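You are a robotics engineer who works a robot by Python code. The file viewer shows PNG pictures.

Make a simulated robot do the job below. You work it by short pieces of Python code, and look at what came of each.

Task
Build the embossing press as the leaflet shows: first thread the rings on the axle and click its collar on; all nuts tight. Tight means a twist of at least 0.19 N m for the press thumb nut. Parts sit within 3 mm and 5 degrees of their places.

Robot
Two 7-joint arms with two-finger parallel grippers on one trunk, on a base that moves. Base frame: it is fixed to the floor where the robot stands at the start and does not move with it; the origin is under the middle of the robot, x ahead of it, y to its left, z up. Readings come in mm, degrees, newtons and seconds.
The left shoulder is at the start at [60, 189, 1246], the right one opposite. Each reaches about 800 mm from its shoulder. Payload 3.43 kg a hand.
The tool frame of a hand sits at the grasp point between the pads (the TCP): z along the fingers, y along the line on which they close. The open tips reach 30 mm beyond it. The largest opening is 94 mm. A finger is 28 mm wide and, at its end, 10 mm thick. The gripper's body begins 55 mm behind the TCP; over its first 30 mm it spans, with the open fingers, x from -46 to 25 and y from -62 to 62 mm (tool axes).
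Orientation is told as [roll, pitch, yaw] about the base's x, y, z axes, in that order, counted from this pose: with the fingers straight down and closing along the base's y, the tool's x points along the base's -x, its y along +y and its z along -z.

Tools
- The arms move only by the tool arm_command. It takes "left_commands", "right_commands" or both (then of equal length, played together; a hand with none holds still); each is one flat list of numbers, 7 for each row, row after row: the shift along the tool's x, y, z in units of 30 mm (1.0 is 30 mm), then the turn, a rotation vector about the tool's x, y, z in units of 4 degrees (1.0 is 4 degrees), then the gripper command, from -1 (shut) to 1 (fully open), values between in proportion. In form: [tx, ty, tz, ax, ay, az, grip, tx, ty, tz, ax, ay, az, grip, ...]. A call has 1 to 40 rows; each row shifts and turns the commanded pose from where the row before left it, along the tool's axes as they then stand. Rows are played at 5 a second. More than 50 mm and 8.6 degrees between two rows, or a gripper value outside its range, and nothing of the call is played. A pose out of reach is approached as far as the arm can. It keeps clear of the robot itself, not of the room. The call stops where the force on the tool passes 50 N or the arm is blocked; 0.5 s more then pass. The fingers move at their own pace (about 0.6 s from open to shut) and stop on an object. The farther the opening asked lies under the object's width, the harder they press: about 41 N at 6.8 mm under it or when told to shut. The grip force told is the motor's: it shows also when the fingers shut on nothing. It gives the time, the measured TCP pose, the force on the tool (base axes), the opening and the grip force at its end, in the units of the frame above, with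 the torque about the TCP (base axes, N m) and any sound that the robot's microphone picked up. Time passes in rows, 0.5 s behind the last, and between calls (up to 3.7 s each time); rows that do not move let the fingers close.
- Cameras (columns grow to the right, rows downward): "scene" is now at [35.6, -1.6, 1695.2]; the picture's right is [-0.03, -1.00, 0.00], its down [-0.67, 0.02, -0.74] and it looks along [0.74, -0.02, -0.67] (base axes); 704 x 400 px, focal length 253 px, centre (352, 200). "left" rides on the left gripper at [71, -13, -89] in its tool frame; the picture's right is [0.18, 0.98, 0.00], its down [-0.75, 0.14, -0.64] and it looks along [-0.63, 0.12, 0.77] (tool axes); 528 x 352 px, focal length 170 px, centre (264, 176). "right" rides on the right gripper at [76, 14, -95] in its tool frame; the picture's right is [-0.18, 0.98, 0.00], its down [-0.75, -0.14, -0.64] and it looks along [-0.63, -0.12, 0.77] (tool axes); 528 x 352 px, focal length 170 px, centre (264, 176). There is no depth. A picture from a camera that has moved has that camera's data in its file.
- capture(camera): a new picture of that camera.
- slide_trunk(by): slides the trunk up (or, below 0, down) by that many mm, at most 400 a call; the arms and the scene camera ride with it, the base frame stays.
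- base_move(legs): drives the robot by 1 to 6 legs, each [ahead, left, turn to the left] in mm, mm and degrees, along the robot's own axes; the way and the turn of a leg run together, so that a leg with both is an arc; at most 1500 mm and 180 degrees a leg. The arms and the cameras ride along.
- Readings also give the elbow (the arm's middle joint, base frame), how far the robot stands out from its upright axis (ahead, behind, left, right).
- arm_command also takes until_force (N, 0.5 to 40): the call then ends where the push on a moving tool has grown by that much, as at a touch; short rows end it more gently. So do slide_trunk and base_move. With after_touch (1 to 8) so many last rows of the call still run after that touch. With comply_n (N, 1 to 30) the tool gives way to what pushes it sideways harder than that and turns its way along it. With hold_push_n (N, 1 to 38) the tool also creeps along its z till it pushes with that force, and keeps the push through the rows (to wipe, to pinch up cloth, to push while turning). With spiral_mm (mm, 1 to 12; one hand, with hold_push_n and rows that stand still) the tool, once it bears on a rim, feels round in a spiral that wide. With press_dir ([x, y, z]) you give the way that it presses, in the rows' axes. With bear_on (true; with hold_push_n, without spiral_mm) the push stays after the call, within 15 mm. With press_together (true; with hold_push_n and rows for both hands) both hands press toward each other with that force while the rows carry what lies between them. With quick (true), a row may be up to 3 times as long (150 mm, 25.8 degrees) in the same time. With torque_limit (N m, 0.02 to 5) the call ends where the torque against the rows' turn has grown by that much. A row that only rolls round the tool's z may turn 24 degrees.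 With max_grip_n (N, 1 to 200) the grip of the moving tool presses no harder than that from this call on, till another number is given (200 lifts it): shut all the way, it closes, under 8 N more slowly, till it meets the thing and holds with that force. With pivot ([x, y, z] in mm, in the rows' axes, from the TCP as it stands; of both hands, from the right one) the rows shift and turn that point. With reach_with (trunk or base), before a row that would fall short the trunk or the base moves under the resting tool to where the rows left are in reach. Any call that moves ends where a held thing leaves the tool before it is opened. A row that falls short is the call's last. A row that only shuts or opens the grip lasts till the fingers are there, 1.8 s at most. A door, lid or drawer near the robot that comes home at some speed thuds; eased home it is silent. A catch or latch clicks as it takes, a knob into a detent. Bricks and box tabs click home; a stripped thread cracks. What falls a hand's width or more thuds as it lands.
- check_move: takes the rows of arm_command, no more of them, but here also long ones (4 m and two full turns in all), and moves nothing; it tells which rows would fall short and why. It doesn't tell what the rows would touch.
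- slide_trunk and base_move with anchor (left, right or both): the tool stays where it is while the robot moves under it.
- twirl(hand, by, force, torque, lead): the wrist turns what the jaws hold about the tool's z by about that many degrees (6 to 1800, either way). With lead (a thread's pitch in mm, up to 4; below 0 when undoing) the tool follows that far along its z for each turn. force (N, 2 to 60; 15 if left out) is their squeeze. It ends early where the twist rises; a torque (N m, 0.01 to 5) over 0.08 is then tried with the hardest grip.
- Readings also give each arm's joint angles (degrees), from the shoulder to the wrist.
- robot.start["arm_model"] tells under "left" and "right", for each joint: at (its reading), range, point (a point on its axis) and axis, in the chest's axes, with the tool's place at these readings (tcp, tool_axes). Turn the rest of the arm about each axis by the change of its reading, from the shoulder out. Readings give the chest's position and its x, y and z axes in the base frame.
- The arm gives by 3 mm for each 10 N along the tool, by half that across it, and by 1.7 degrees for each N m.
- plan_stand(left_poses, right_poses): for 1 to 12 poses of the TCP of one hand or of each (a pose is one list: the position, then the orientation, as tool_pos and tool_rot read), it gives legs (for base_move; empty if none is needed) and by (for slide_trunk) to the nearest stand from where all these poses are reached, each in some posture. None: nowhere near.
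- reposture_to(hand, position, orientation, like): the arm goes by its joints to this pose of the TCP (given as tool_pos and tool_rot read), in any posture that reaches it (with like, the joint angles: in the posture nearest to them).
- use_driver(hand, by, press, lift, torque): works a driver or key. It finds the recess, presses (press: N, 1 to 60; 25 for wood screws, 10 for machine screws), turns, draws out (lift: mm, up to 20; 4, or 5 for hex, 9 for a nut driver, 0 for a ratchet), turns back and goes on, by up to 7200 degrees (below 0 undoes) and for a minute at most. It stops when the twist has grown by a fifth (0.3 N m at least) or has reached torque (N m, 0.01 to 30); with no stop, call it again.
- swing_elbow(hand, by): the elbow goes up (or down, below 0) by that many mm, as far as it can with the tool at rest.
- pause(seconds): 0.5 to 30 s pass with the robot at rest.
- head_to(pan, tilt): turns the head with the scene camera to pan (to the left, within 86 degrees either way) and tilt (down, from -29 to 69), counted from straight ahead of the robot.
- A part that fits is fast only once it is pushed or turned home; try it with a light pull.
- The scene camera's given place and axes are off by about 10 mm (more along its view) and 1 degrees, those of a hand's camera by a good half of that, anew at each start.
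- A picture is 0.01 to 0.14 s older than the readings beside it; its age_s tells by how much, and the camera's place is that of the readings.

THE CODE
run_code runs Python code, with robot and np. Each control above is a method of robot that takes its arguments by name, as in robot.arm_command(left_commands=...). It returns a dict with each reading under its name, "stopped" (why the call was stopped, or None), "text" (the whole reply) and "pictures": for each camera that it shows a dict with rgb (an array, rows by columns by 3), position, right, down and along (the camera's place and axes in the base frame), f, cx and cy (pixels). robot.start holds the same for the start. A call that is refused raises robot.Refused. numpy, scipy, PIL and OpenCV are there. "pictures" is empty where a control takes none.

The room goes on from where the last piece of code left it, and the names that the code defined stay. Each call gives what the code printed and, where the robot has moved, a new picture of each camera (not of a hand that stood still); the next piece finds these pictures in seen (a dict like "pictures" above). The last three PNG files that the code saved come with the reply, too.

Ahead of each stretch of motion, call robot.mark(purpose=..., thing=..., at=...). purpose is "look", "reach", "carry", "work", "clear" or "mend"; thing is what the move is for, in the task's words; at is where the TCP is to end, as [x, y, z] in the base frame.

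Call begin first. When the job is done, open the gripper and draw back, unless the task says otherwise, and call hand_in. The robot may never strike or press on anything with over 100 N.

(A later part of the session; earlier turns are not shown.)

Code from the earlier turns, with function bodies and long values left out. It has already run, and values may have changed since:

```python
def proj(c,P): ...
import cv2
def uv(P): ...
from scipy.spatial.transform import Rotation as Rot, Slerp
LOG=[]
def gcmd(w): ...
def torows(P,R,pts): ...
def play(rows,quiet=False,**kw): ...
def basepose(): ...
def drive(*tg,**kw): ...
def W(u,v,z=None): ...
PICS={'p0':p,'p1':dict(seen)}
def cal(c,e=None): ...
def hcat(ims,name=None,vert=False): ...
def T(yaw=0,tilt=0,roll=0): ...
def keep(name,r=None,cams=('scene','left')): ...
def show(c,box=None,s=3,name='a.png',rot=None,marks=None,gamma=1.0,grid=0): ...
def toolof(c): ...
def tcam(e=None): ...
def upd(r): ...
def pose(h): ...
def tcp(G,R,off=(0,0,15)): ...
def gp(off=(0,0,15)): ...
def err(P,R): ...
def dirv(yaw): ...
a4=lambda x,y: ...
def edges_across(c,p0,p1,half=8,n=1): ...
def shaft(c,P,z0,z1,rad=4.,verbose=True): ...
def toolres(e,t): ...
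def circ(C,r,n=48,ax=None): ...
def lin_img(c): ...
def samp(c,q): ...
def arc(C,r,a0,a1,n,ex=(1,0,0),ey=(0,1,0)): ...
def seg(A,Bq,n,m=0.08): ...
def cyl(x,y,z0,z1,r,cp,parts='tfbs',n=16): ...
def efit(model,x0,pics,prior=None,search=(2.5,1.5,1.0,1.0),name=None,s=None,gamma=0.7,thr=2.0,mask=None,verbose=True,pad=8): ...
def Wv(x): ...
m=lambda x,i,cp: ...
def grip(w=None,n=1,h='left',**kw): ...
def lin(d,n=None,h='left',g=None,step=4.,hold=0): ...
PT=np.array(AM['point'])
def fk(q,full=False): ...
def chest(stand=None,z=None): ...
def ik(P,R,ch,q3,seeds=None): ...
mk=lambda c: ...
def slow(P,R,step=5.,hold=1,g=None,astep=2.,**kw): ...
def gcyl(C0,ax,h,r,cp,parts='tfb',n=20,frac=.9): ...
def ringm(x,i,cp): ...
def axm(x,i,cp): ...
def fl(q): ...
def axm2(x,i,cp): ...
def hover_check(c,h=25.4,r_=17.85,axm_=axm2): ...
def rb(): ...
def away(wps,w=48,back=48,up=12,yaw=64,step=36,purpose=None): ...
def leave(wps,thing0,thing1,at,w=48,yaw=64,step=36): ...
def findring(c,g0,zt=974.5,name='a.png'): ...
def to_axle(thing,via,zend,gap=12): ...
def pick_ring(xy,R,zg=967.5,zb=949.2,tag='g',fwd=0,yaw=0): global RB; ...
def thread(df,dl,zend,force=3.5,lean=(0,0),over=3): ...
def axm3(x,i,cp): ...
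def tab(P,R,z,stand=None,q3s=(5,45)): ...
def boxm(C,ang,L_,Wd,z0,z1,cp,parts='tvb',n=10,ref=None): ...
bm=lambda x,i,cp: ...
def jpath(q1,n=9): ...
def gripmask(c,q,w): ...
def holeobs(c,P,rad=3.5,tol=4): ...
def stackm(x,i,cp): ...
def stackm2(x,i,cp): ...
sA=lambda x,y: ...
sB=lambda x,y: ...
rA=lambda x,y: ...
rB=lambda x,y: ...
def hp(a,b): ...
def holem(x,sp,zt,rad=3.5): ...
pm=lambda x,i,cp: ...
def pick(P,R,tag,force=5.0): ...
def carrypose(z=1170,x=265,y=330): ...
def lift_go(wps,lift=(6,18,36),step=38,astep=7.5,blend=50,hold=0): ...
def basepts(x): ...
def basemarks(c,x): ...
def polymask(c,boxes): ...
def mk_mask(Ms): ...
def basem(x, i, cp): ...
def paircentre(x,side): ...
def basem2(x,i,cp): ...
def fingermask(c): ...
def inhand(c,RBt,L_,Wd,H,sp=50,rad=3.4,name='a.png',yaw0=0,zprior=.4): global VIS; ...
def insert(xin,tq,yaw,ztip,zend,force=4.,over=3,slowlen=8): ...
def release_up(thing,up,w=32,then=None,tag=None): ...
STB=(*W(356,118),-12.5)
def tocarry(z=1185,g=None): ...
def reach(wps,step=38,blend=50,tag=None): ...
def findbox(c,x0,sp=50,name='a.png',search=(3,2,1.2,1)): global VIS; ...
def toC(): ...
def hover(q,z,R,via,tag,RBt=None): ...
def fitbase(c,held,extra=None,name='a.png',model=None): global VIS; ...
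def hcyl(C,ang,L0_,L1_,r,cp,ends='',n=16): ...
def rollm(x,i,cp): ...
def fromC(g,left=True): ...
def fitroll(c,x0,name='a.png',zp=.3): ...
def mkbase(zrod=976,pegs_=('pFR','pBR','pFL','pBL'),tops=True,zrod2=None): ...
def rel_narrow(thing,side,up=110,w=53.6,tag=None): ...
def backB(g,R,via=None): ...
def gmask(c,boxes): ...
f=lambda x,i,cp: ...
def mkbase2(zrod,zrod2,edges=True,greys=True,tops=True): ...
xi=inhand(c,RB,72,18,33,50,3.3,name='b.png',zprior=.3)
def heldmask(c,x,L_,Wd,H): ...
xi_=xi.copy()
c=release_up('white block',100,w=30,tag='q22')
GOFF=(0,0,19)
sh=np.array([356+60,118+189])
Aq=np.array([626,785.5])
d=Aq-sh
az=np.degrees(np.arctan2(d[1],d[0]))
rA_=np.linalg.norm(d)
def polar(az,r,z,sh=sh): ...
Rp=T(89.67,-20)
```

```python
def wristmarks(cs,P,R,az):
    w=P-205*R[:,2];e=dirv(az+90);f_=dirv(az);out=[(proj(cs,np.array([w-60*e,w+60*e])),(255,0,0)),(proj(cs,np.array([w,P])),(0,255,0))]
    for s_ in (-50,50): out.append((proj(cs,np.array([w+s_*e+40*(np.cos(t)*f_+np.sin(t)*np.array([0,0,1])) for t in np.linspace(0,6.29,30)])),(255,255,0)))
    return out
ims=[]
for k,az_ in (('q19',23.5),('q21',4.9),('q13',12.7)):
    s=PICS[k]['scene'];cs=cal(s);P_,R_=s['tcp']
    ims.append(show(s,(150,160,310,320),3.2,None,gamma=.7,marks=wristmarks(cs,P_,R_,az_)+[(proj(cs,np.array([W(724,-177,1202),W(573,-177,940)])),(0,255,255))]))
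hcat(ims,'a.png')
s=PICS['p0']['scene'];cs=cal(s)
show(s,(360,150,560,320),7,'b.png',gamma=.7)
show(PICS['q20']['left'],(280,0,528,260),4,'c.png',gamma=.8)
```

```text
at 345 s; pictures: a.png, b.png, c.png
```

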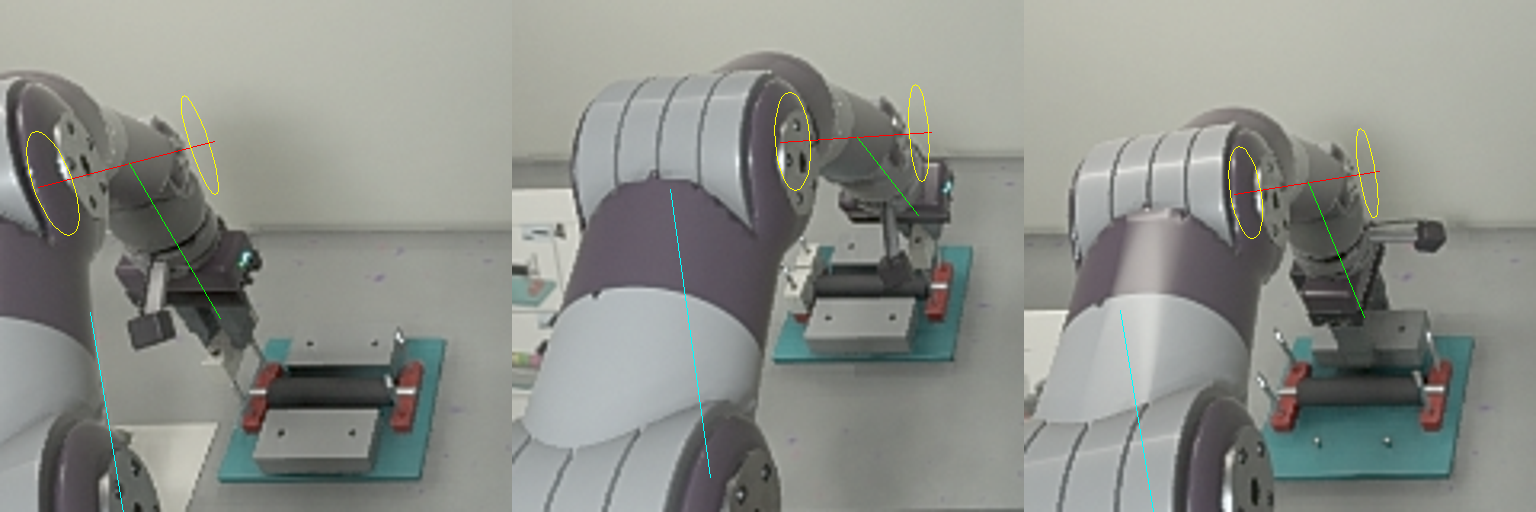

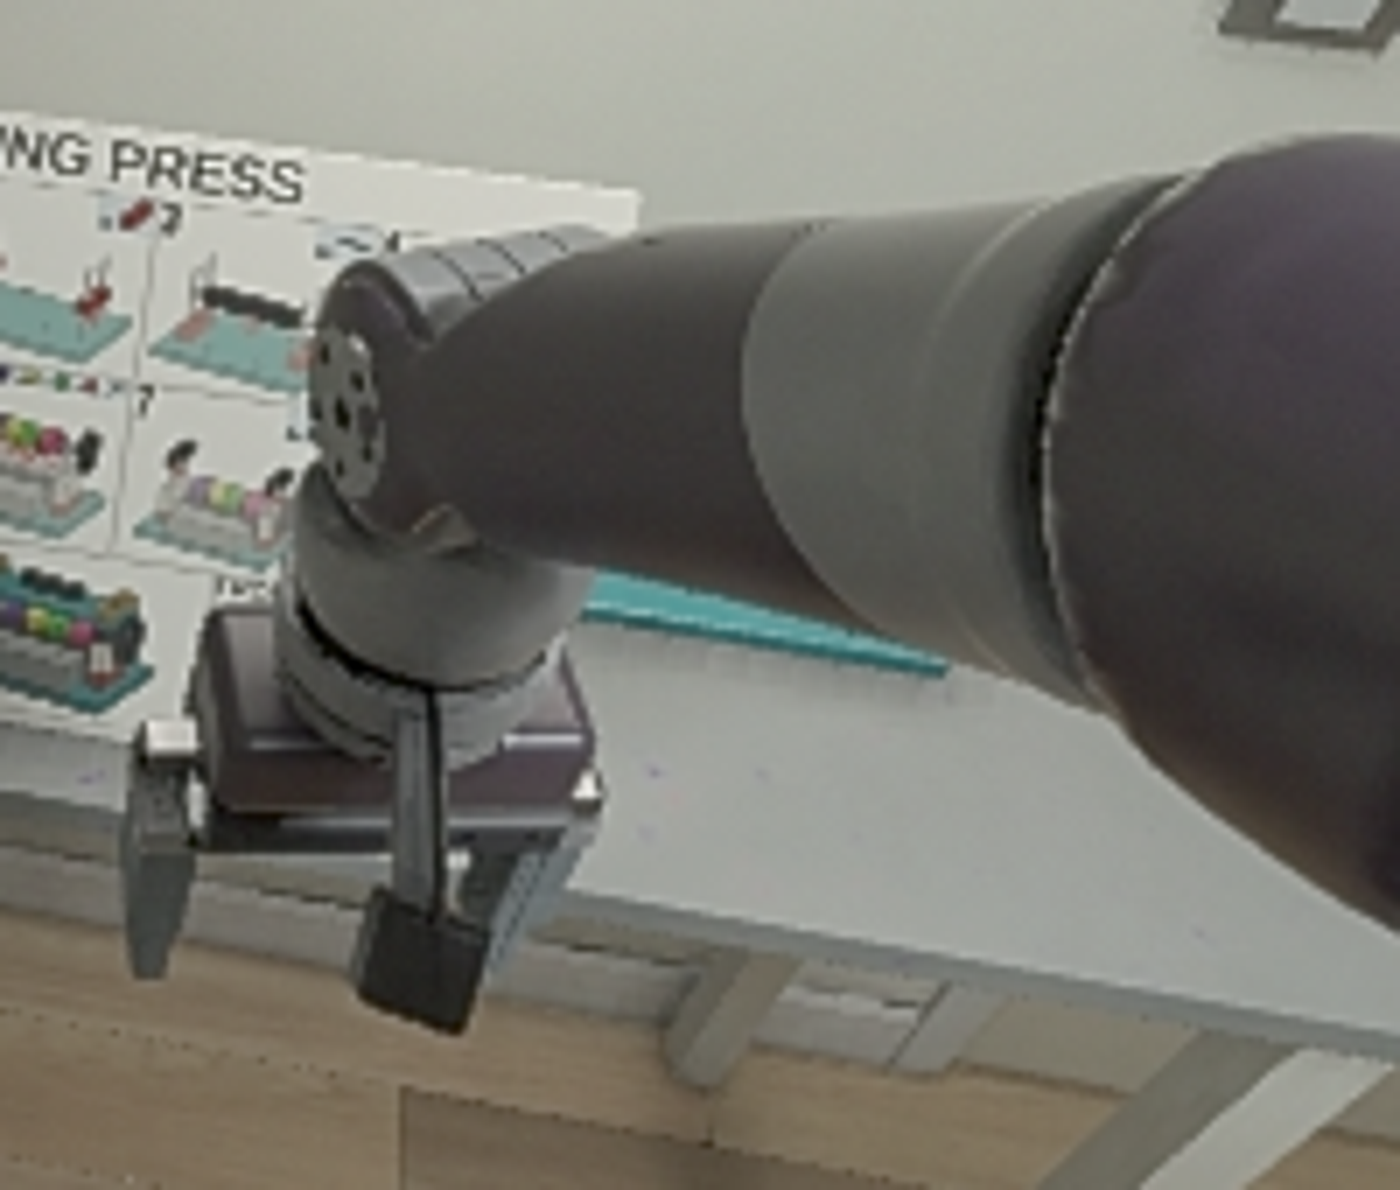

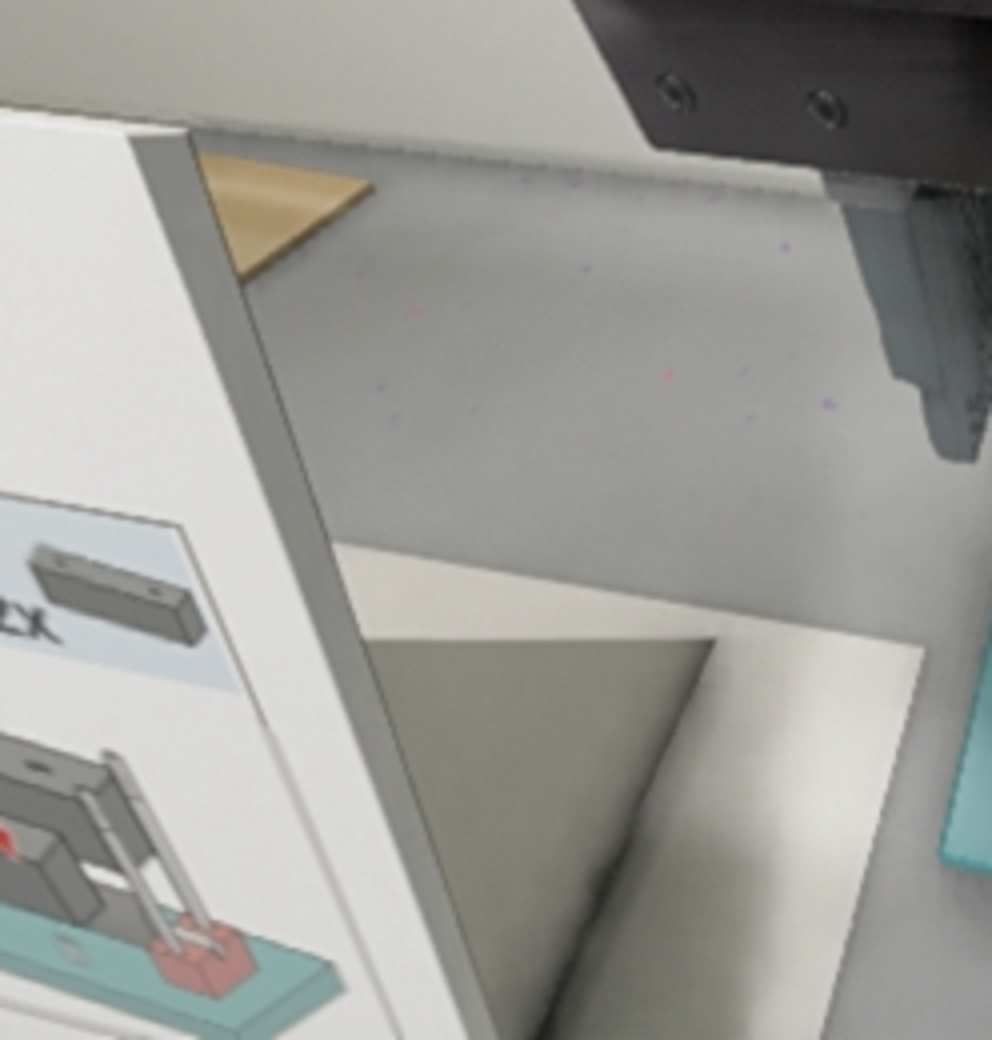

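```python
TA=74
Gs=W(626,785.5,1035.2)
robot.mark(purpose='reach',thing='axle with rings',at=list(map(float,tcp(Gs,T(66.3,TA),GOFF))))
backB(gcmd(58),T(34.5,0))
b=basepose();a_=np.radians(b[2]);shp=np.array([b[0]+59.4*np.cos(a_)-188.3*np.sin(a_),b[1]+59.4*np.sin(a_)+188.3*np.cos(a_),0]);sh=uv(shp)[:2]
d=Aq-sh;az=np.degrees(np.arctan2(d[1],d[0]));rA_=np.linalg.norm(d);print(sh,az,rA_)
wps=[(polar(45,318,1150,sh),T(45,22)),(polar(56,385,1110,sh),T(56,48)),(polar(az,rA_-85,1068,sh),T(az,TA-3)),(polar(az,rA_-62,1052,sh),T(az,TA))]
c=reach(wps,tag='reach_axle',step=36,blend=30)
show(c,(130,0,400,240),4,'a.png',gamma=.7)
```

```text
t 348.5 stopped: None
  left [347.2, -361.0, 1186.5] [-0.4, 0.3, 22.1] F [-0.3, -0.7, 0.2] T [-0.03, 0.03, -0.01] w 57.5 gf 0.0 q [34.7, -2.6, 28.0, 126.4, 0.7, 28.5, -0.5]
  | left joints allow a turn about the tool's z of: [170.0, -170.0]
  | stops so far: 1, the hardest at 56 N
t 352.7 stopped: None
  | stops so far: 1, the hardest at 56 N
  base [370.2   35.6  -12.31] [368.1, 37.6, -12.2] chest [370.2, 35.6, 1326.0] out [321.0, 260.0, 383.0, 534.0]
[353.72 114.88   0.  ]
[412.49 303.38] 66.11410938158951 527.2817618831639
every row is in reach 13
t 355.9 stopped: None
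  left [743.5, 582.3, 1051.1] [0.5, -73.9, 53.2] F [-0.5, 0.6, -0.6] T [-0.01, -0.02, 0.01] w 57.5 gf 0.1 q [65.9, 40.4, 62.4, 80.9, 0.0, -77.5, -0.1]
  | left joints allow a turn about the tool's z of: [170.0, -170.0]
  | stops so far: 1, the hardest at 56 N
  miss uvz [-0.72  0.17  0.04] deg [0.03 0.14 0.14] | reading-cam [-0.23  0.5  -0.94]
at 356 s; pictures: scene, right, left, a.png
```

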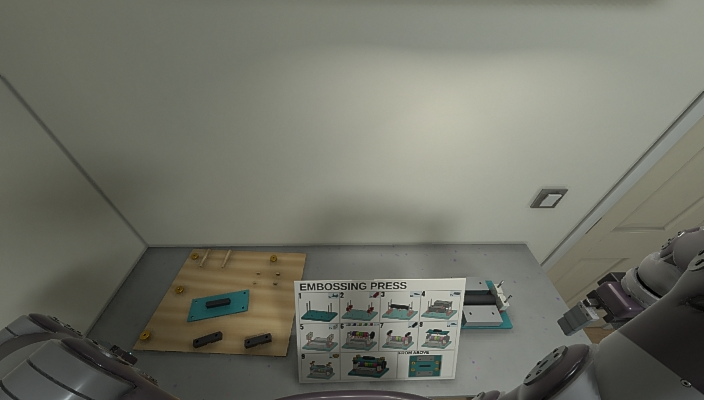

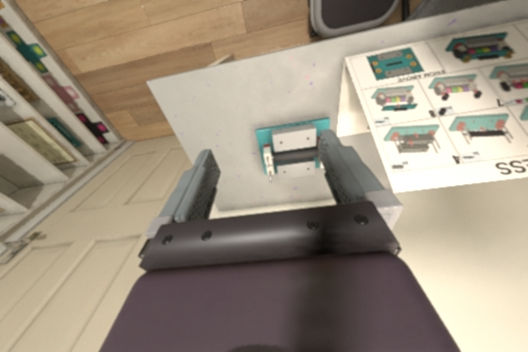

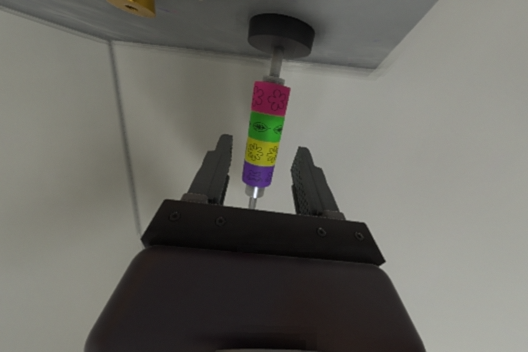

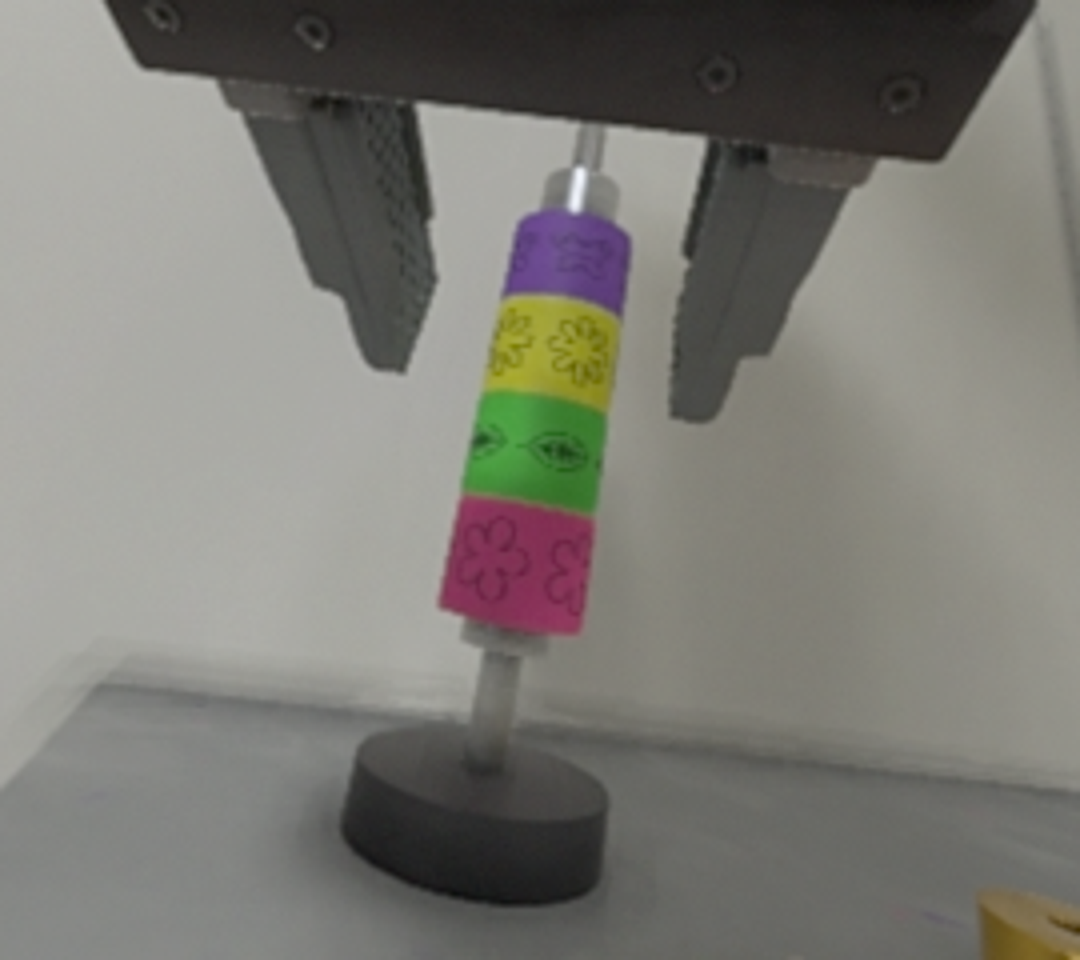

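```python
def axparts(C0,ax,p,cp,tip=False,ringoff=0.):
    hw,rw,s_sh,r_sh,s0,dl,rr_,s_c,r_c,r_s=p
    C0=np.array(C0,float);ax=np.array(ax,float);ax/=np.linalg.norm(ax);S_=lambda s:C0+s*ax
    sc=(cp-C0)@ax;out=[]
    out+=gcyl(C0,ax,hw,rw,cp,'fbs'+('t' if sc>hw+8 else ''),20)
    out+=gcyl(S_(hw+10),ax,s_sh-hw-11,r_s,cp,'s',12)
    out+=gcyl(S_(s_sh),ax,s0-s_sh,r_sh,cp,'b',10)+gcyl(S_(s_sh),ax,3.5,r_sh,cp,'s',6)
    for k in range(4): out+=gcyl(S_(s0+ringoff+k*dl),ax,dl,rr_,cp,'bs'+('f' if k==3 else ''),14)
    out+=gcyl(S_(s_c-7),ax,7,r_c,cp,'fs',10)
    if tip: out+=gcyl(S_(s_c+9),ax,11,r_s,cp,'s',10)
    return out
p0=[12,28.7,37.5,11,43.2,26,17.85,164.2,12,4.8]
f=lambda x,i,cp:axparts(W(x[0],x[1],x[2]),[0,0,1],x[3:],cp,True)
xa=efit(f,[626,785.5,939.8]+p0,[cal(c)],prior=[4,4,1.0,1,.3,2,2,1,.05,.1,2,.5,.3],mask=mk_mask([fingermask(c)]),name='a.png',search=(3,2,1.2,1))
```

```text
fit [625.19 786.15 940.95  12.82  28.65  37.13  10.57  43.09  26.01  17.83 164.76  11.74   4.77] sd [0.12 0.35 0.12 0.06 0.07 0.13 0.11 0.13 0.05 0.05 0.37 0.1  0.06] n [256] rms 0.21
at 356 s; pictures: a.png
```

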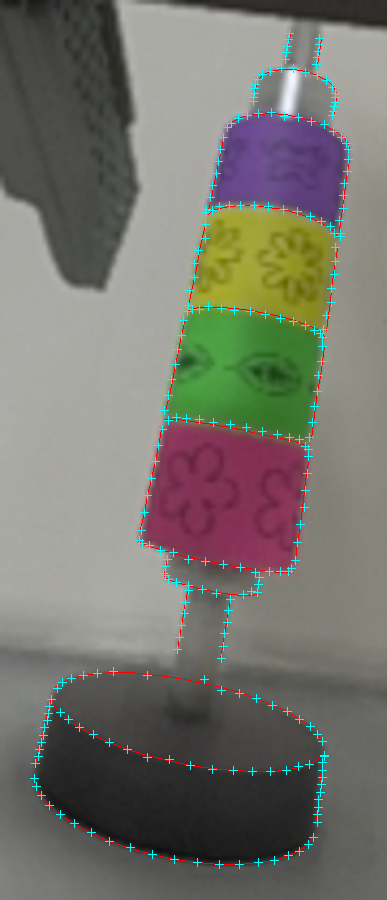

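```python
PA=xa[3:].copy()
Ra=T(az,TA);Gs=W(xa[0],xa[1],xa[2]+95.1)
r=slow(tcp(Gs,Ra,GOFF),Ra,step=6,until_force=4);assert not r['stopped']
c=keep('pre_axle',r,('left',))['left']
x1=efit(lambda x,i,cp:axparts(W(x[0],x[1],x[2]),[0,0,1],PA,cp),xa[:3],[cal(c)],prior=[4,4,2],mask=mk_mask([fingermask(c)]),name='a.png',search=(3,2,1.2,1))
Pt,Rt=toolof(c);g_t=Rt.T@(W(x1[0],x1[1],x1[2]+95.1)-Pt);print('grip point in tool',g_t)
if abs(g_t[1])<1.3:
    r=grip();c=keep('pick_axle',r,('left',))['left']
```

```text
t 358.8 stopped: None
  left [770.4, 615.2, 1040.3] [-1.1, -74.0, 54.8] F [0.1, -0.1, 0.4] T [0.01, -0.02, -0.05] w 57.5 gf 0.2 q [65.9, 46.6, 57.2, 73.2, 0.0, -71.0, 0.4]
  | left joints allow a turn about the tool's z of: [170.0, -170.0]
  | stops so far: 1, the hardest at 56 N
  miss uvz [-0.48 -2.07 -0.93] deg [-0.22 -0.22  0.13] | reading-cam [ 1.63 -0.37 -0.05]
fit [624.4  785.17 939.83] sd [0.03 0.06 0.02] n [209] rms 0.23
grip point in tool [-0.08  0.71 19.89]
t 359.9 stopped: None
  left [770.8, 617.7, 1039.9] [-1.2, -73.8, 54.8] F [-0.3, 0.2, 0.0] T [0.01, -0.01, 0.02] w 34.8 gf 40.9 q [65.8, 46.7, 57.1, 73.1, 0.1, -70.8, 0.4]
  | left joints allow a turn about the tool's z of: [170.0, -170.0]
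  | stops so far: 1, the hardest at 56 N
at 360 s; pictures: scene, left, a.png
```

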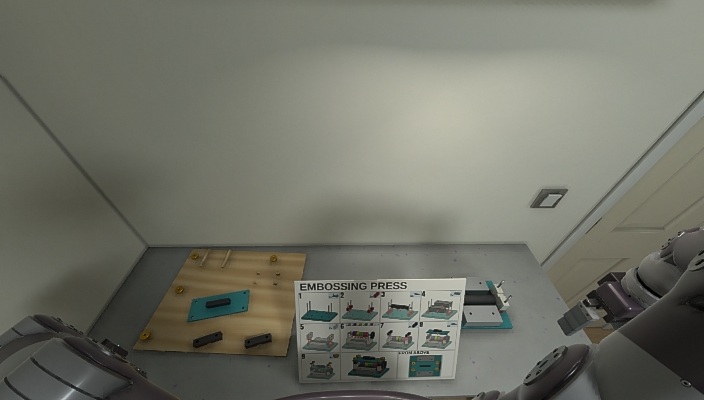

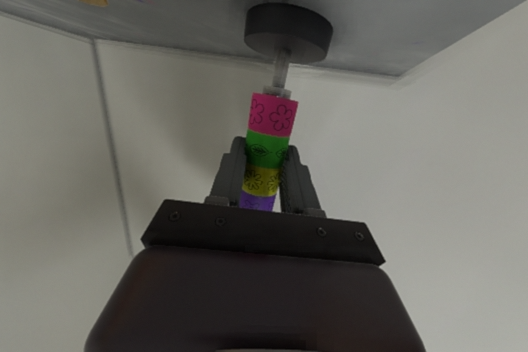

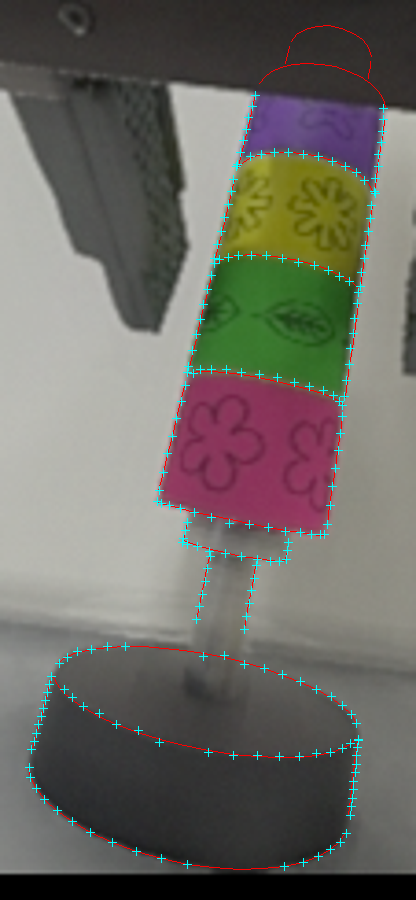

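```python
STC3=(*W(285,-520),-12.5)
Rp=T(89.67,TA-90)
robot.mark(purpose='carry',thing='axle with rings',at=list(map(float,tcp(W(778.6,-307.4,1009.2),Rp,GOFF))))
wps=[(polar(az,445,1120,sh),T(az,58)),(polar(57,385,1150,sh),T(57,30)),(polar(48,325,1178,sh),T(48,6)),(carrypose(1195),T(90,0))]
r=lift_go(wps,lift=(2,6,14,26,42),step=32,astep=6.5,blend=40,hold=2)
c=keep('axle_carry',r,('left',))['left']
def inhand_ax(c,x0,name='a.png',prior=(3,2,3,2,2,1)):
    Pt,Rt=toolof(c)
    def geo(x):
        a=Rt@np.array([-np.sin(np.radians(x[3])),np.tan(np.radians(x[4])),-np.cos(np.radians(x[3]))]);a/=np.linalg.norm(a)
        return Pt+Rt@x[:3]-95.1*a,a
    def f(x,i,cp):
        C0,a=geo(x);return axparts(C0,a,PA,cp,False,x[5])
    x=efit(f,x0,[cal(c)],prior=prior,mask=mk_mask([fingermask(c)]),name=name,search=(3,2,1.2,1))
    return x,geo(x)
xh0,_=inhand_ax(PICS['pick_axle']['left'],[0,0,19.5,TA,0,0],name=None)
xh,_=inhand_ax(c,xh0)
```

```text
every row is in reach 26
t 365.7 stopped: None
  left [698.7, 303.6, 1194.0] [-0.2, 0.0, 77.1] F [-0.3, -0.3, -4.1] T [0.04, -0.06, -0.02] w 34.8 gf 40.9 q [35.1, -3.7, 27.4, 126.9, 0.3, 29.4, 54.1]
  | left joints allow a turn about the tool's z of: [220.0, -110.0]
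  | stops so far: 1, the hardest at 56 N
  miss uvz [-0.98  0.11 -0.03] deg [-0.08 -0.05 -0.26] | reading-cam [ 0.67 -0.63 -0.97]
fit [-0.7   0.12 19.14 73.91 -0.32 -0.02] sd [0.03 0.05 0.11 0.09 0.04 0.07] n [174] rms 0.21
fit [ 0.78 -0.03 20.03 73.43 -0.4   0.04] sd [0.03 0.06 0.14 0.08 0.04 0.07] n [158] rms 0.25
at 366 s; pictures: scene, left, a.png
```

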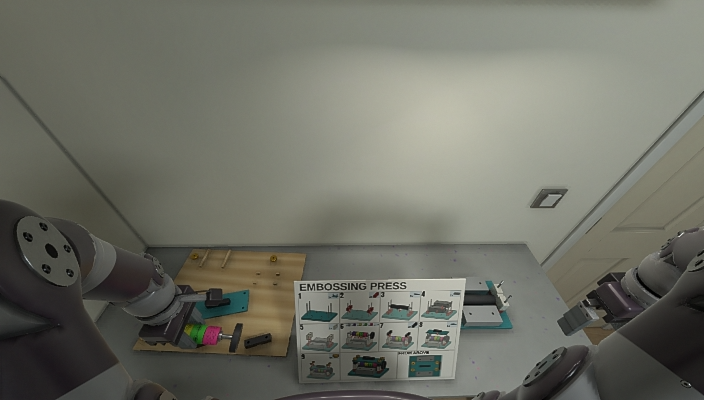

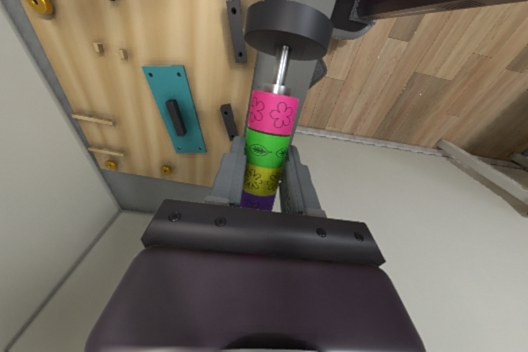

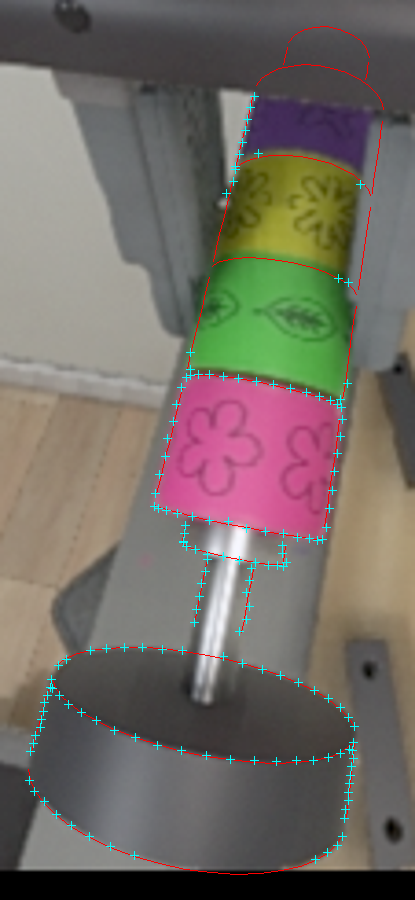

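```python
r=drive(STC3);print(uv(np.array([*basepose()[:2],0])))
c=keep('q23',None,('left',))['left']
xh,_=inhand_ax(c,xh,name=None)
Rp=T(89.67-xh[4]*0,xh[3]-90);RB=xh[:3].copy()
q=W(778.6,-301.7-5.7)
c=hover(q,1045,Rp,[(W(690,-290,1175),T(90,-6)),(tcp([*q,1112],Rp,RB),Rp)],'q24')
xh,(C0,a)=inhand_ax(c,xh,name='b.png')
for s_ in (0,25.8,100.8,175.8): print(s_,uv(C0+s_*a))
```

```text
t 401.8 stopped: None
  | stops so far: 1, the hardest at 56 N
  base [ 168.9  -574.6   -12.15] [170.1, -572.6, -12.2] chest [168.9, -574.6, 1329.1] out [318.0, 264.0, 382.0, 534.0]
[ 289.26 -524.42    0.  ]
fit [ 0.64  0.12 20.07 73.54 -0.19 -0.02] sd [0.03 0.05 0.13 0.08 0.04 0.07] n [160] rms 0.2
every row is in reach 15
t 405.5 stopped: None
  left [696.8, -461.6, 1064.5] [0.0, 16.4, 76.9] F [-0.3, -0.3, -3.8] T [0.06, -0.05, 0.03] w 34.8 gf 40.9 q [11.7, 43.5, 23.8, 80.8, 26.3, 38.6, 55.7]
  | left joints allow a turn about the tool's z of: [230.0, -110.0]
  | stops so far: 1, the hardest at 56 N
  miss uvz [0.03 1.41 1.88] deg [ 0.09  0.09 -0.33] | reading-cam [ 1.34 -0.45 -1.44]
fit [ 0.59  0.2  20.07 73.34 -0.05 -0.1 ] sd [0.03 0.06 0.14 0.08 0.04 0.06] n [156] rms 0.23
0 [ 777.31 -401.01 1046.4 ]
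25.8 [ 777.62 -375.21 1046.53]
100.8 [ 778.55 -300.22 1046.88]
175.8 [ 779.48 -225.22 1047.24]
at 406 s; pictures: scene, right, left, b.png
```

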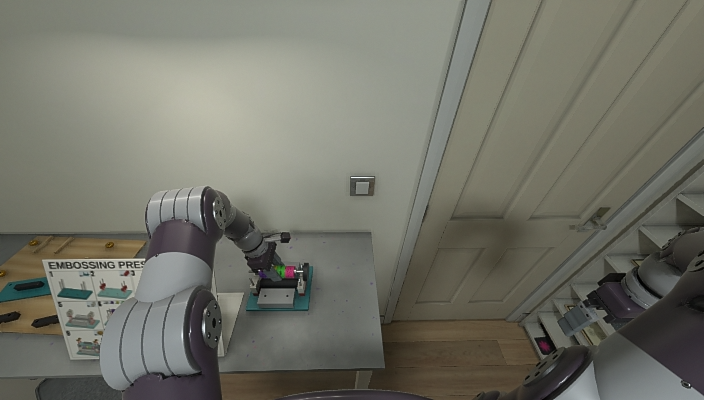

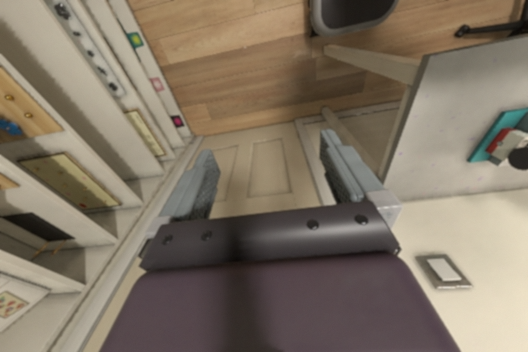

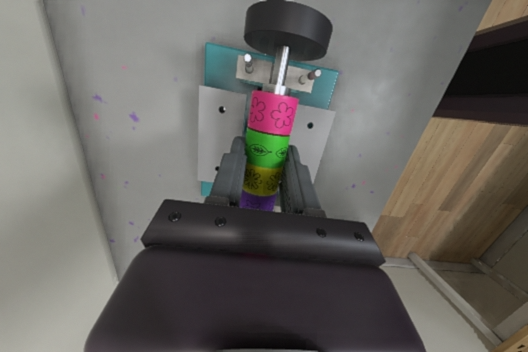

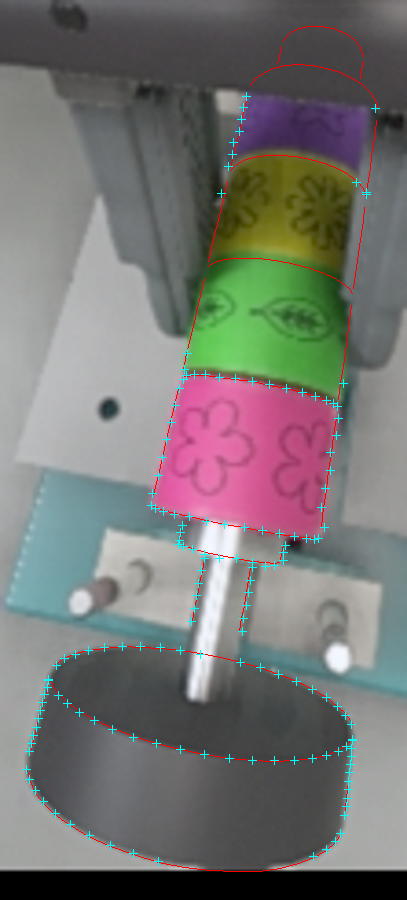

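```python
print(type(LOG),len(LOG))
for e in LOG[-3:]:
    print(e if isinstance(e,str) else (e.get('text') if isinstance(e,dict) else e));print('--')
def leafmarks(cs): return [(proj(cs,np.array([W(573,243,943),W(724,243,1202),W(724,-177,1202),W(573,-177,943),W(573,243,943)])),(255,0,0))]
ims=[]
for k in ('p2','q21','q24'):
    s=PICS[k]['scene'];cs=cal(s);q_=leafmarks(cs)[0][0];b=(int(q_[:,0].min())-25,int(q_[:,1].min())-20,int(q_[:,0].min())+185,400)
    ims.append(show(s,b,2.5,None,marks=leafmarks(cs),gamma=.8))
hcat(ims,'a.png')
show(PICS['q23']['left'],None,2.5,'b.png',gamma=.8)
```

```text
<class 'list'> 128
t: 365.7
left_tool_pos: [698.7, 303.6, 1194.0]
left_tool_rot: [-0.2, 0.0, 77.1]
left_ft_force: [-0.3, -0.3, -4.1]
left_mean force: [0.15, -0.19, -3.22]
left_wrist_torque: [0.04, -0.06, -0.02]
left_grip_width: 34.8
left_finger_force: 40.9
left_joint angles: [35.1, -3.7, 27.4, 126.9, 0.3, 29.4, 54.1]
left_elbow: [547.4, 238.5, 1621.5]
right_tool_pos: [494.0, -472.7, 1287.5]
right_tool_rot: [0.1, 0.2, -12.2]
right_ft_force: [0.7, -0.4, 0.6]
right_mean force: [-0.33, -0.16, 0.22]
right_wrist_torque: [0.04, 0.03, 0.03]
right_grip_width: 94.2
right_finger_force: 0.0
right_joint angles: [58.9, 9.0, 4.2, 115.0, 0.0, 51.8, -58.9]
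right_elbow: [416.4, -249.7, 1634.8]
left joints allow a turn about the tool's z of: [220.0, -110.0]
trunk travel left (down, up): [-899.0, 91.0]
robot x, y, heading: [368.1, 37.6, -12.2]
stands out: [319.0, 260.0, 384.0, 533.0]
chest position: [369.1, 36.1, 1328.9]
chest axes: [[0.977, -0.2132, -0.0006], [0.2132, 0.977, 0.0001], [0.0006, -0.0002, 1.0]]
head pan, tilt: [-1.5, 42.0]
stops so far: 1, the hardest at 56 N
--
t: 401.8
left_tool_pos: [495.4, -305.9, 1196.5]
left_tool_rot: [-0.1, 0.0, 77.4]
left_ft_force: [0.4, -1.6, -3.1]
left_wrist_torque: [0.08, -0.02, 0.01]
left_grip_width: 34.8
left_finger_force: 40.5
left_joint angles: [35.1, -3.9, 27.3, 127.0, 0.3, 29.4, 54.1]
left_elbow: [342.3, -368.1, 1619.5]
right_tool_pos: [294.0, -1082.6, 1285.8]
right_tool_rot: [0.1, 0.0, -12.1]
right_ft_force: [0.2, 0.0, 0.4]
right_wrist_torque: [0.02, -0.03, -0.03]
right_grip_width: 94.2
right_finger_force: 0.1
right_joint angles: [58.9, 9.0, 4.2, 115.0, 0.0, 51.8, -58.9]
right_elbow: [215.8, -859.0, 1635.3]
trunk travel left (down, up): [-901.0, 89.0]
robot x, y, heading: [170.1, -572.6, -12.2]
stands out: [318.0, 264.0, 382.0, 534.0]
chest position: [168.9, -574.6, 1329.1]
chest axes: [[0.9776, -0.2104, -0.0006], [0.2104, 0.9776, 0.0014], [0.0003, -0.0015, 1.0]]
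head pan, tilt: [-1.5, 42.0]
stops so far: 1, the hardest at 56 N
--
t: 405.5
left_tool_pos: [696.8, -461.6, 1064.5]
left_tool_rot: [0.0, 16.4, 76.9]
left_ft_force: [-0.3, -0.3, -3.8]
left_wrist_torque: [0.06, -0.05, 0.03]
left_grip_width: 34.8
left_finger_force: 40.9
left_joint angles: [11.7, 43.5, 23.8, 80.8, 26.3, 38.6, 55.7]
left_elbow: [532.9, -404.4, 1473.2]
right_tool_pos: [294.7, -1081.8, 1287.0]
right_tool_rot: [0.0, 0.0, -12.1]
right_ft_force: [0.6, -0.2, -0.5]
right_wrist_torque: [0.04, 0.01, 0.0]
right_grip_width: 94.2
right_finger_force: 0.2
right_joint angles: [59.0, 8.9, 4.2, 115.1, 0.0, 51.8, -59.0]
right_elbow: [215.0, -859.3, 1631.1]
left joints allow a turn about the tool's z of: [230.0, -110.0]
trunk travel left (down, up): [-901.0, 89.0]
robot x, y, heading: [170.1, -572.4, -12.2]
stands out: [549.0, 264.0, 335.0, 533.0]
chest position: [169.5, -574.4, 1329.3]
chest axes: [[0.9776, -0.2104, -0.0016], [0.2104, 0.9776, 0.0003], [0.0015, -0.0007, 1.0]]
head pan, tilt: [-1.5, 42.0]
stops so far: 1, the hardest at 56 N
--
at 406 s; pictures: a.png, b.png
```

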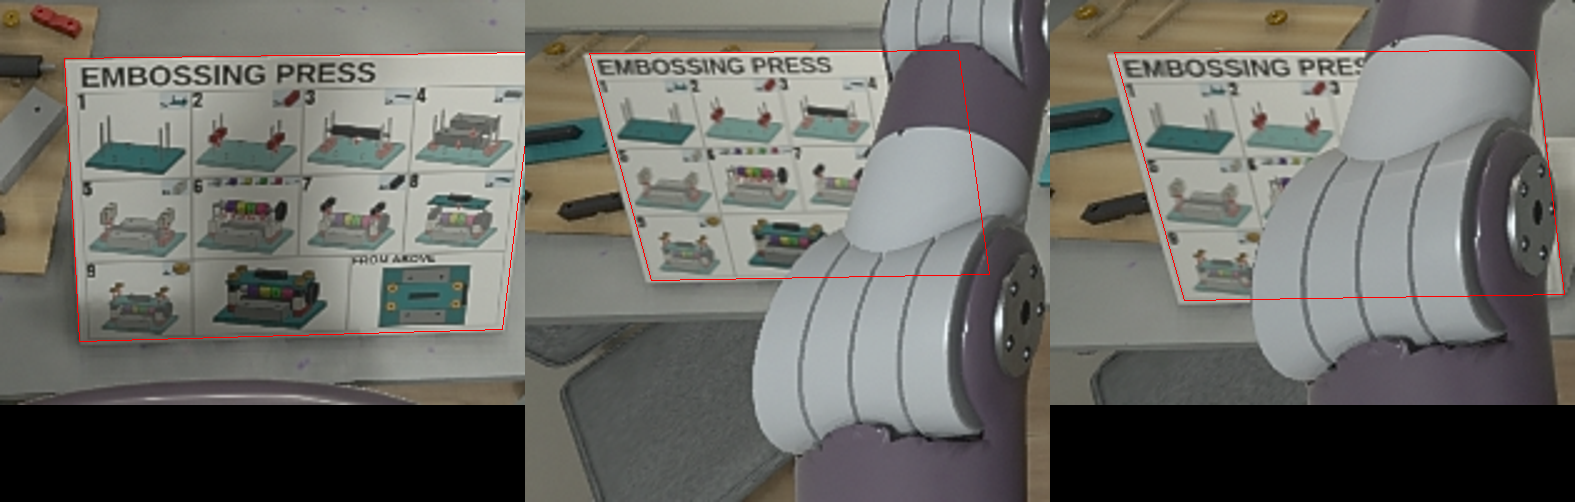

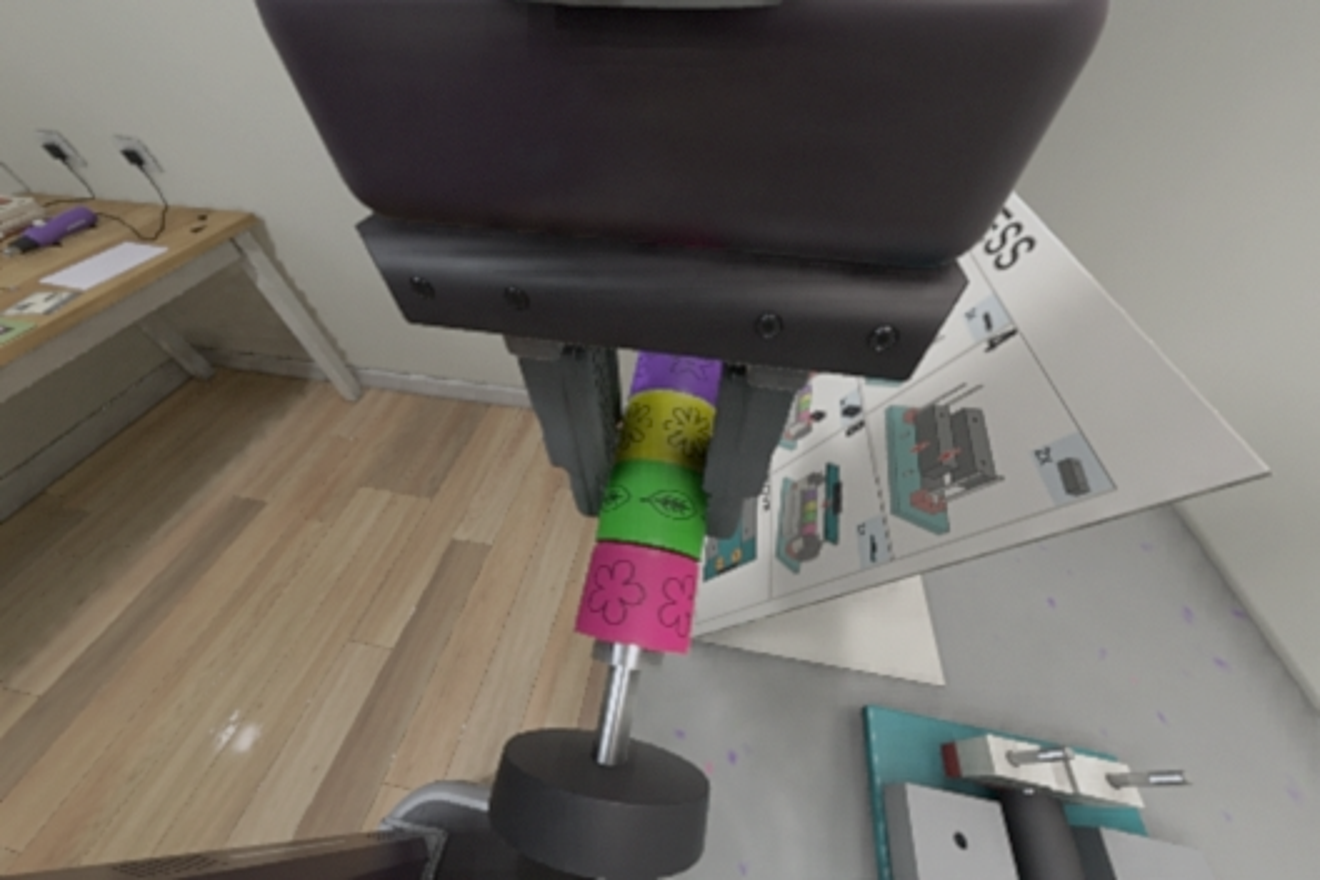

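```python
c=PICS['q24']['left'];cc=cal(c)
M=np.zeros(c['rgb'].shape[:2],np.uint8)
for s0_,s1_,r_ in ((0,13,29),(13,40,5),(37,43,11),(43,148,18)):
    K=np.concatenate([circ(C0+s*a,r_,24,a) if False else np.array([C0+s*a+r_*(np.cos(t)*np.cross(a,[0,0,1])+np.sin(t)*np.array([0,0,1])) for t in np.linspace(0,6.28,24)]) for s in (s0_,s1_)])
    cv2.fillConvexPoly(M,np.round(cv2.convexHull(proj(cc,K).astype(np.float32))-.5).astype(np.int32),1)
M=cv2.dilate(M,np.ones((5,5),np.uint8))
def pressm(x,i,cp):
    out=mkbase2(1010,1010)(x,i,cp);a_=np.radians(x[2])
    out+=boxm(paircentre(x,'R'),x[2],72,18,x[3]+19.6,x[3]+52.8,cp,'t')
    for s_ in (-1,1): out+=boxm(W(x[0]+s_*50*np.cos(a_),x[1]+s_*50*np.sin(a_)),x[2]+90,109.6,49.7,x[3],x[3]+32.7,cp,'t',ref=s_)
    return out
xb=fitbase(c,[],extra=M,model=pressm)
print(uv(np.array([*paircentre(xb,'R'),0])),uv(np.array([*paircentre(xb,'L'),0])))
```

```text
fit [ 777.11 -301.28   -0.25  958.08 1051.14  968.    155.27  195.18    2.87] sd [0.04 0.03 0.03 0.13 0.28 1.   0.23 0.13 0.04] n [201] rms 0.24
[ 776.78 -376.28    0.  ] [ 777.44 -226.28    0.  ]
at 406 s; pictures: a.png
```

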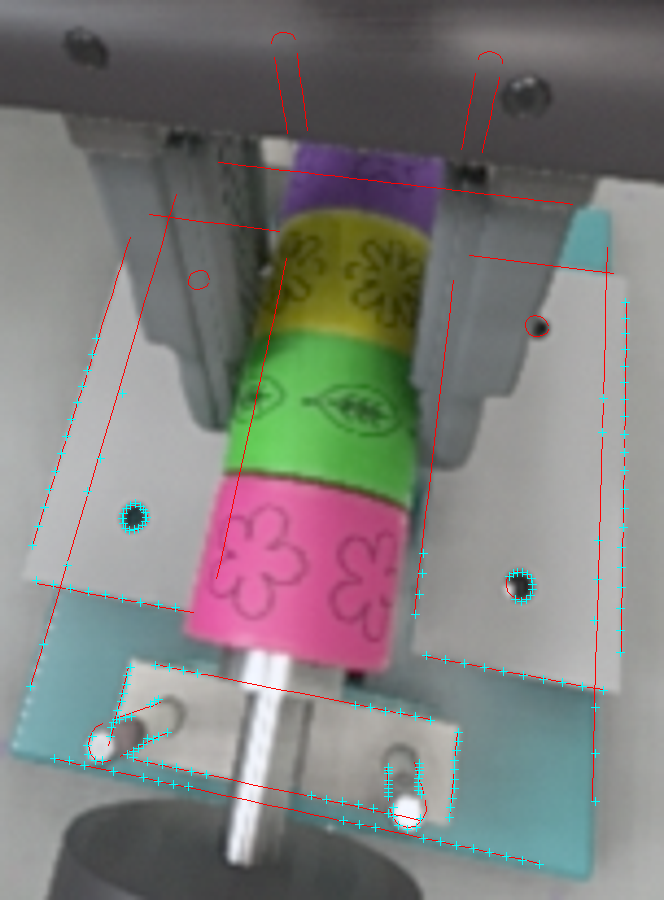

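```python
Pt,Rt=toolof(c);Cm=C0+100.8*a;off=Rt.T@(Cm-Pt)
at=dirv(89.7);rv=np.cross(a,at);R2=Rot.from_rotvec(rv).as_matrix()@Rt;print(np.degrees(rv))
zs=[1043,1038,1033,1028,1023,1019.5,1017,1015,1013.5,1012,1010.5,1009,1007.5,1006]
Pt,Rt=pose('left')
r=play({'left':torows(Pt,Rt,[(W(777.15,-301.3,z)-R2@off,R2,-1) for z in zs])},until_force=4.5)
c=keep('q25',r)['left']
xh2,(C0b,ab)=inhand_ax(c,xh,name='b.png')
for s_ in (0,25.8,100.8,175.8): print(s_,uv(C0b+s_*ab))
```

```text
[-0.26  0.06  0.41]
t 408.8 stopped: stopped in row 14 (left hand): the force on the tool changed by as much as was asked; the commanded pose now lies on the row's line, as far along as the tool got
  left [695.5, -463.1, 1029.1] [0.2, 16.9, 77.3] F [0.0, -0.3, -1.1] T [0.05, 0.0, -0.01] w 34.8 gf 40.7 q [11.8, 48.4, 25.2, 77.8, 29.0, 35.9, 53.1]
  | left joints allow a turn about the tool's z of: [230.0, -120.0]
  | stops so far: 1, the hardest at 56 N
  | stopped in row 14 (left hand): the force on the tool changed by as much as was asked; the commanded pose now lies on the row's line, as far along as the tool got
fit [ 0.35  0.21 17.98 72.21 -0.14 -0.36] sd [0.03 0.06 0.15 0.1  0.04 0.07] n [159] rms 0.27
0 [ 778.05 -401.22 1010.1 ]
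25.8 [ 778.2  -375.42 1010.55]
100.8 [ 778.65 -300.43 1011.85]
175.8 [ 779.1  -225.45 1013.16]
at 409 s; pictures: scene, left, b.png
```

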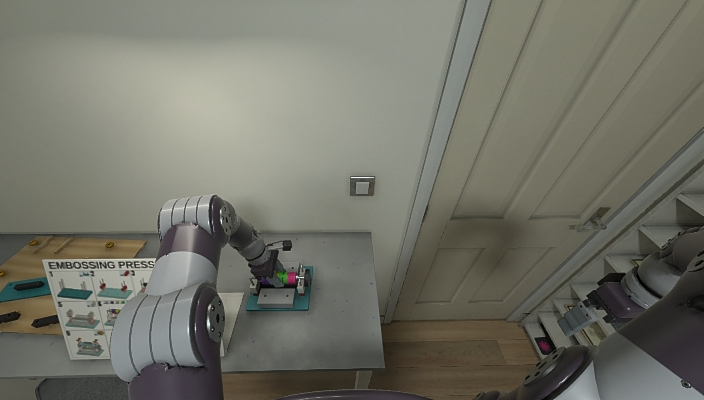

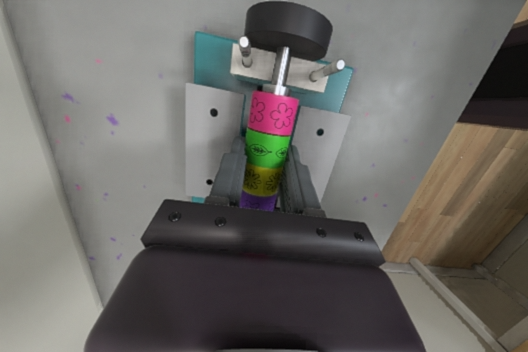

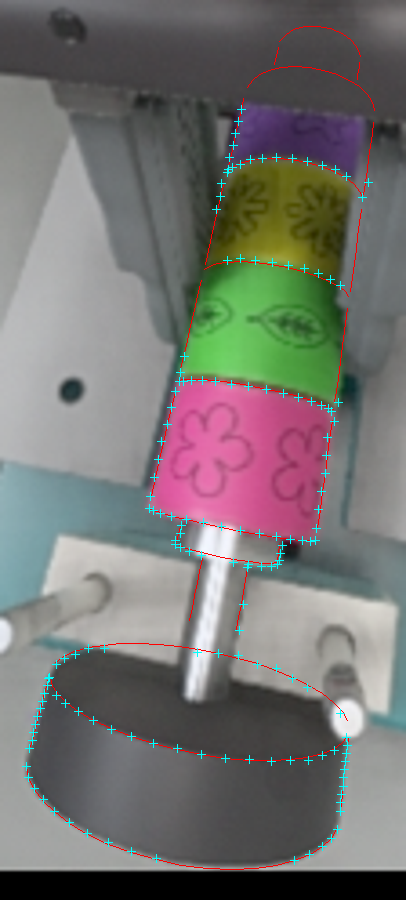

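```python
c=release_up('axle with rings',115,w=48,tag='q26')
cc=cal(c)
f=lambda x,i,cp:axparts(W(x[0],x[1],x[2])-100.8*(dirv(x[3])+[0,0,np.radians(x[4])]),dirv(x[3])+[0,0,np.radians(x[4])],PA,cp,False,x[5])
xs=efit(f,[778,-301,1009.5,89.7,0,0.5],[cc],prior=[4,4,2,2,2,1],mask=mk_mask([fingermask(c)]),name='b.png',search=(3,2,1.2,1))
show(c,(150,0,390,200),6,'a.png',gamma=.8)
```

```text
t 411.1 stopped: None
  left [694.1, -460.8, 1143.7] [0.1, 16.8, 77.3] F [0.3, 0.9, -0.1] T [-0.01, 0.03, -0.01] w 48.5 gf 0.1 q [11.8, 34.0, 20.6, 85.1, 23.0, 46.3, 60.8]
  | left joints allow a turn about the tool's z of: [230.0, -110.0]
  | stops so far: 1, the hardest at 56 N
fit [ 777.65 -300.36 1012.55   89.67    1.     -0.31] sd [0.06 0.08 0.3  0.06 0.17 0.14] n [228] rms 0.3
at 411 s; pictures: scene, left, b.png, a.png
```

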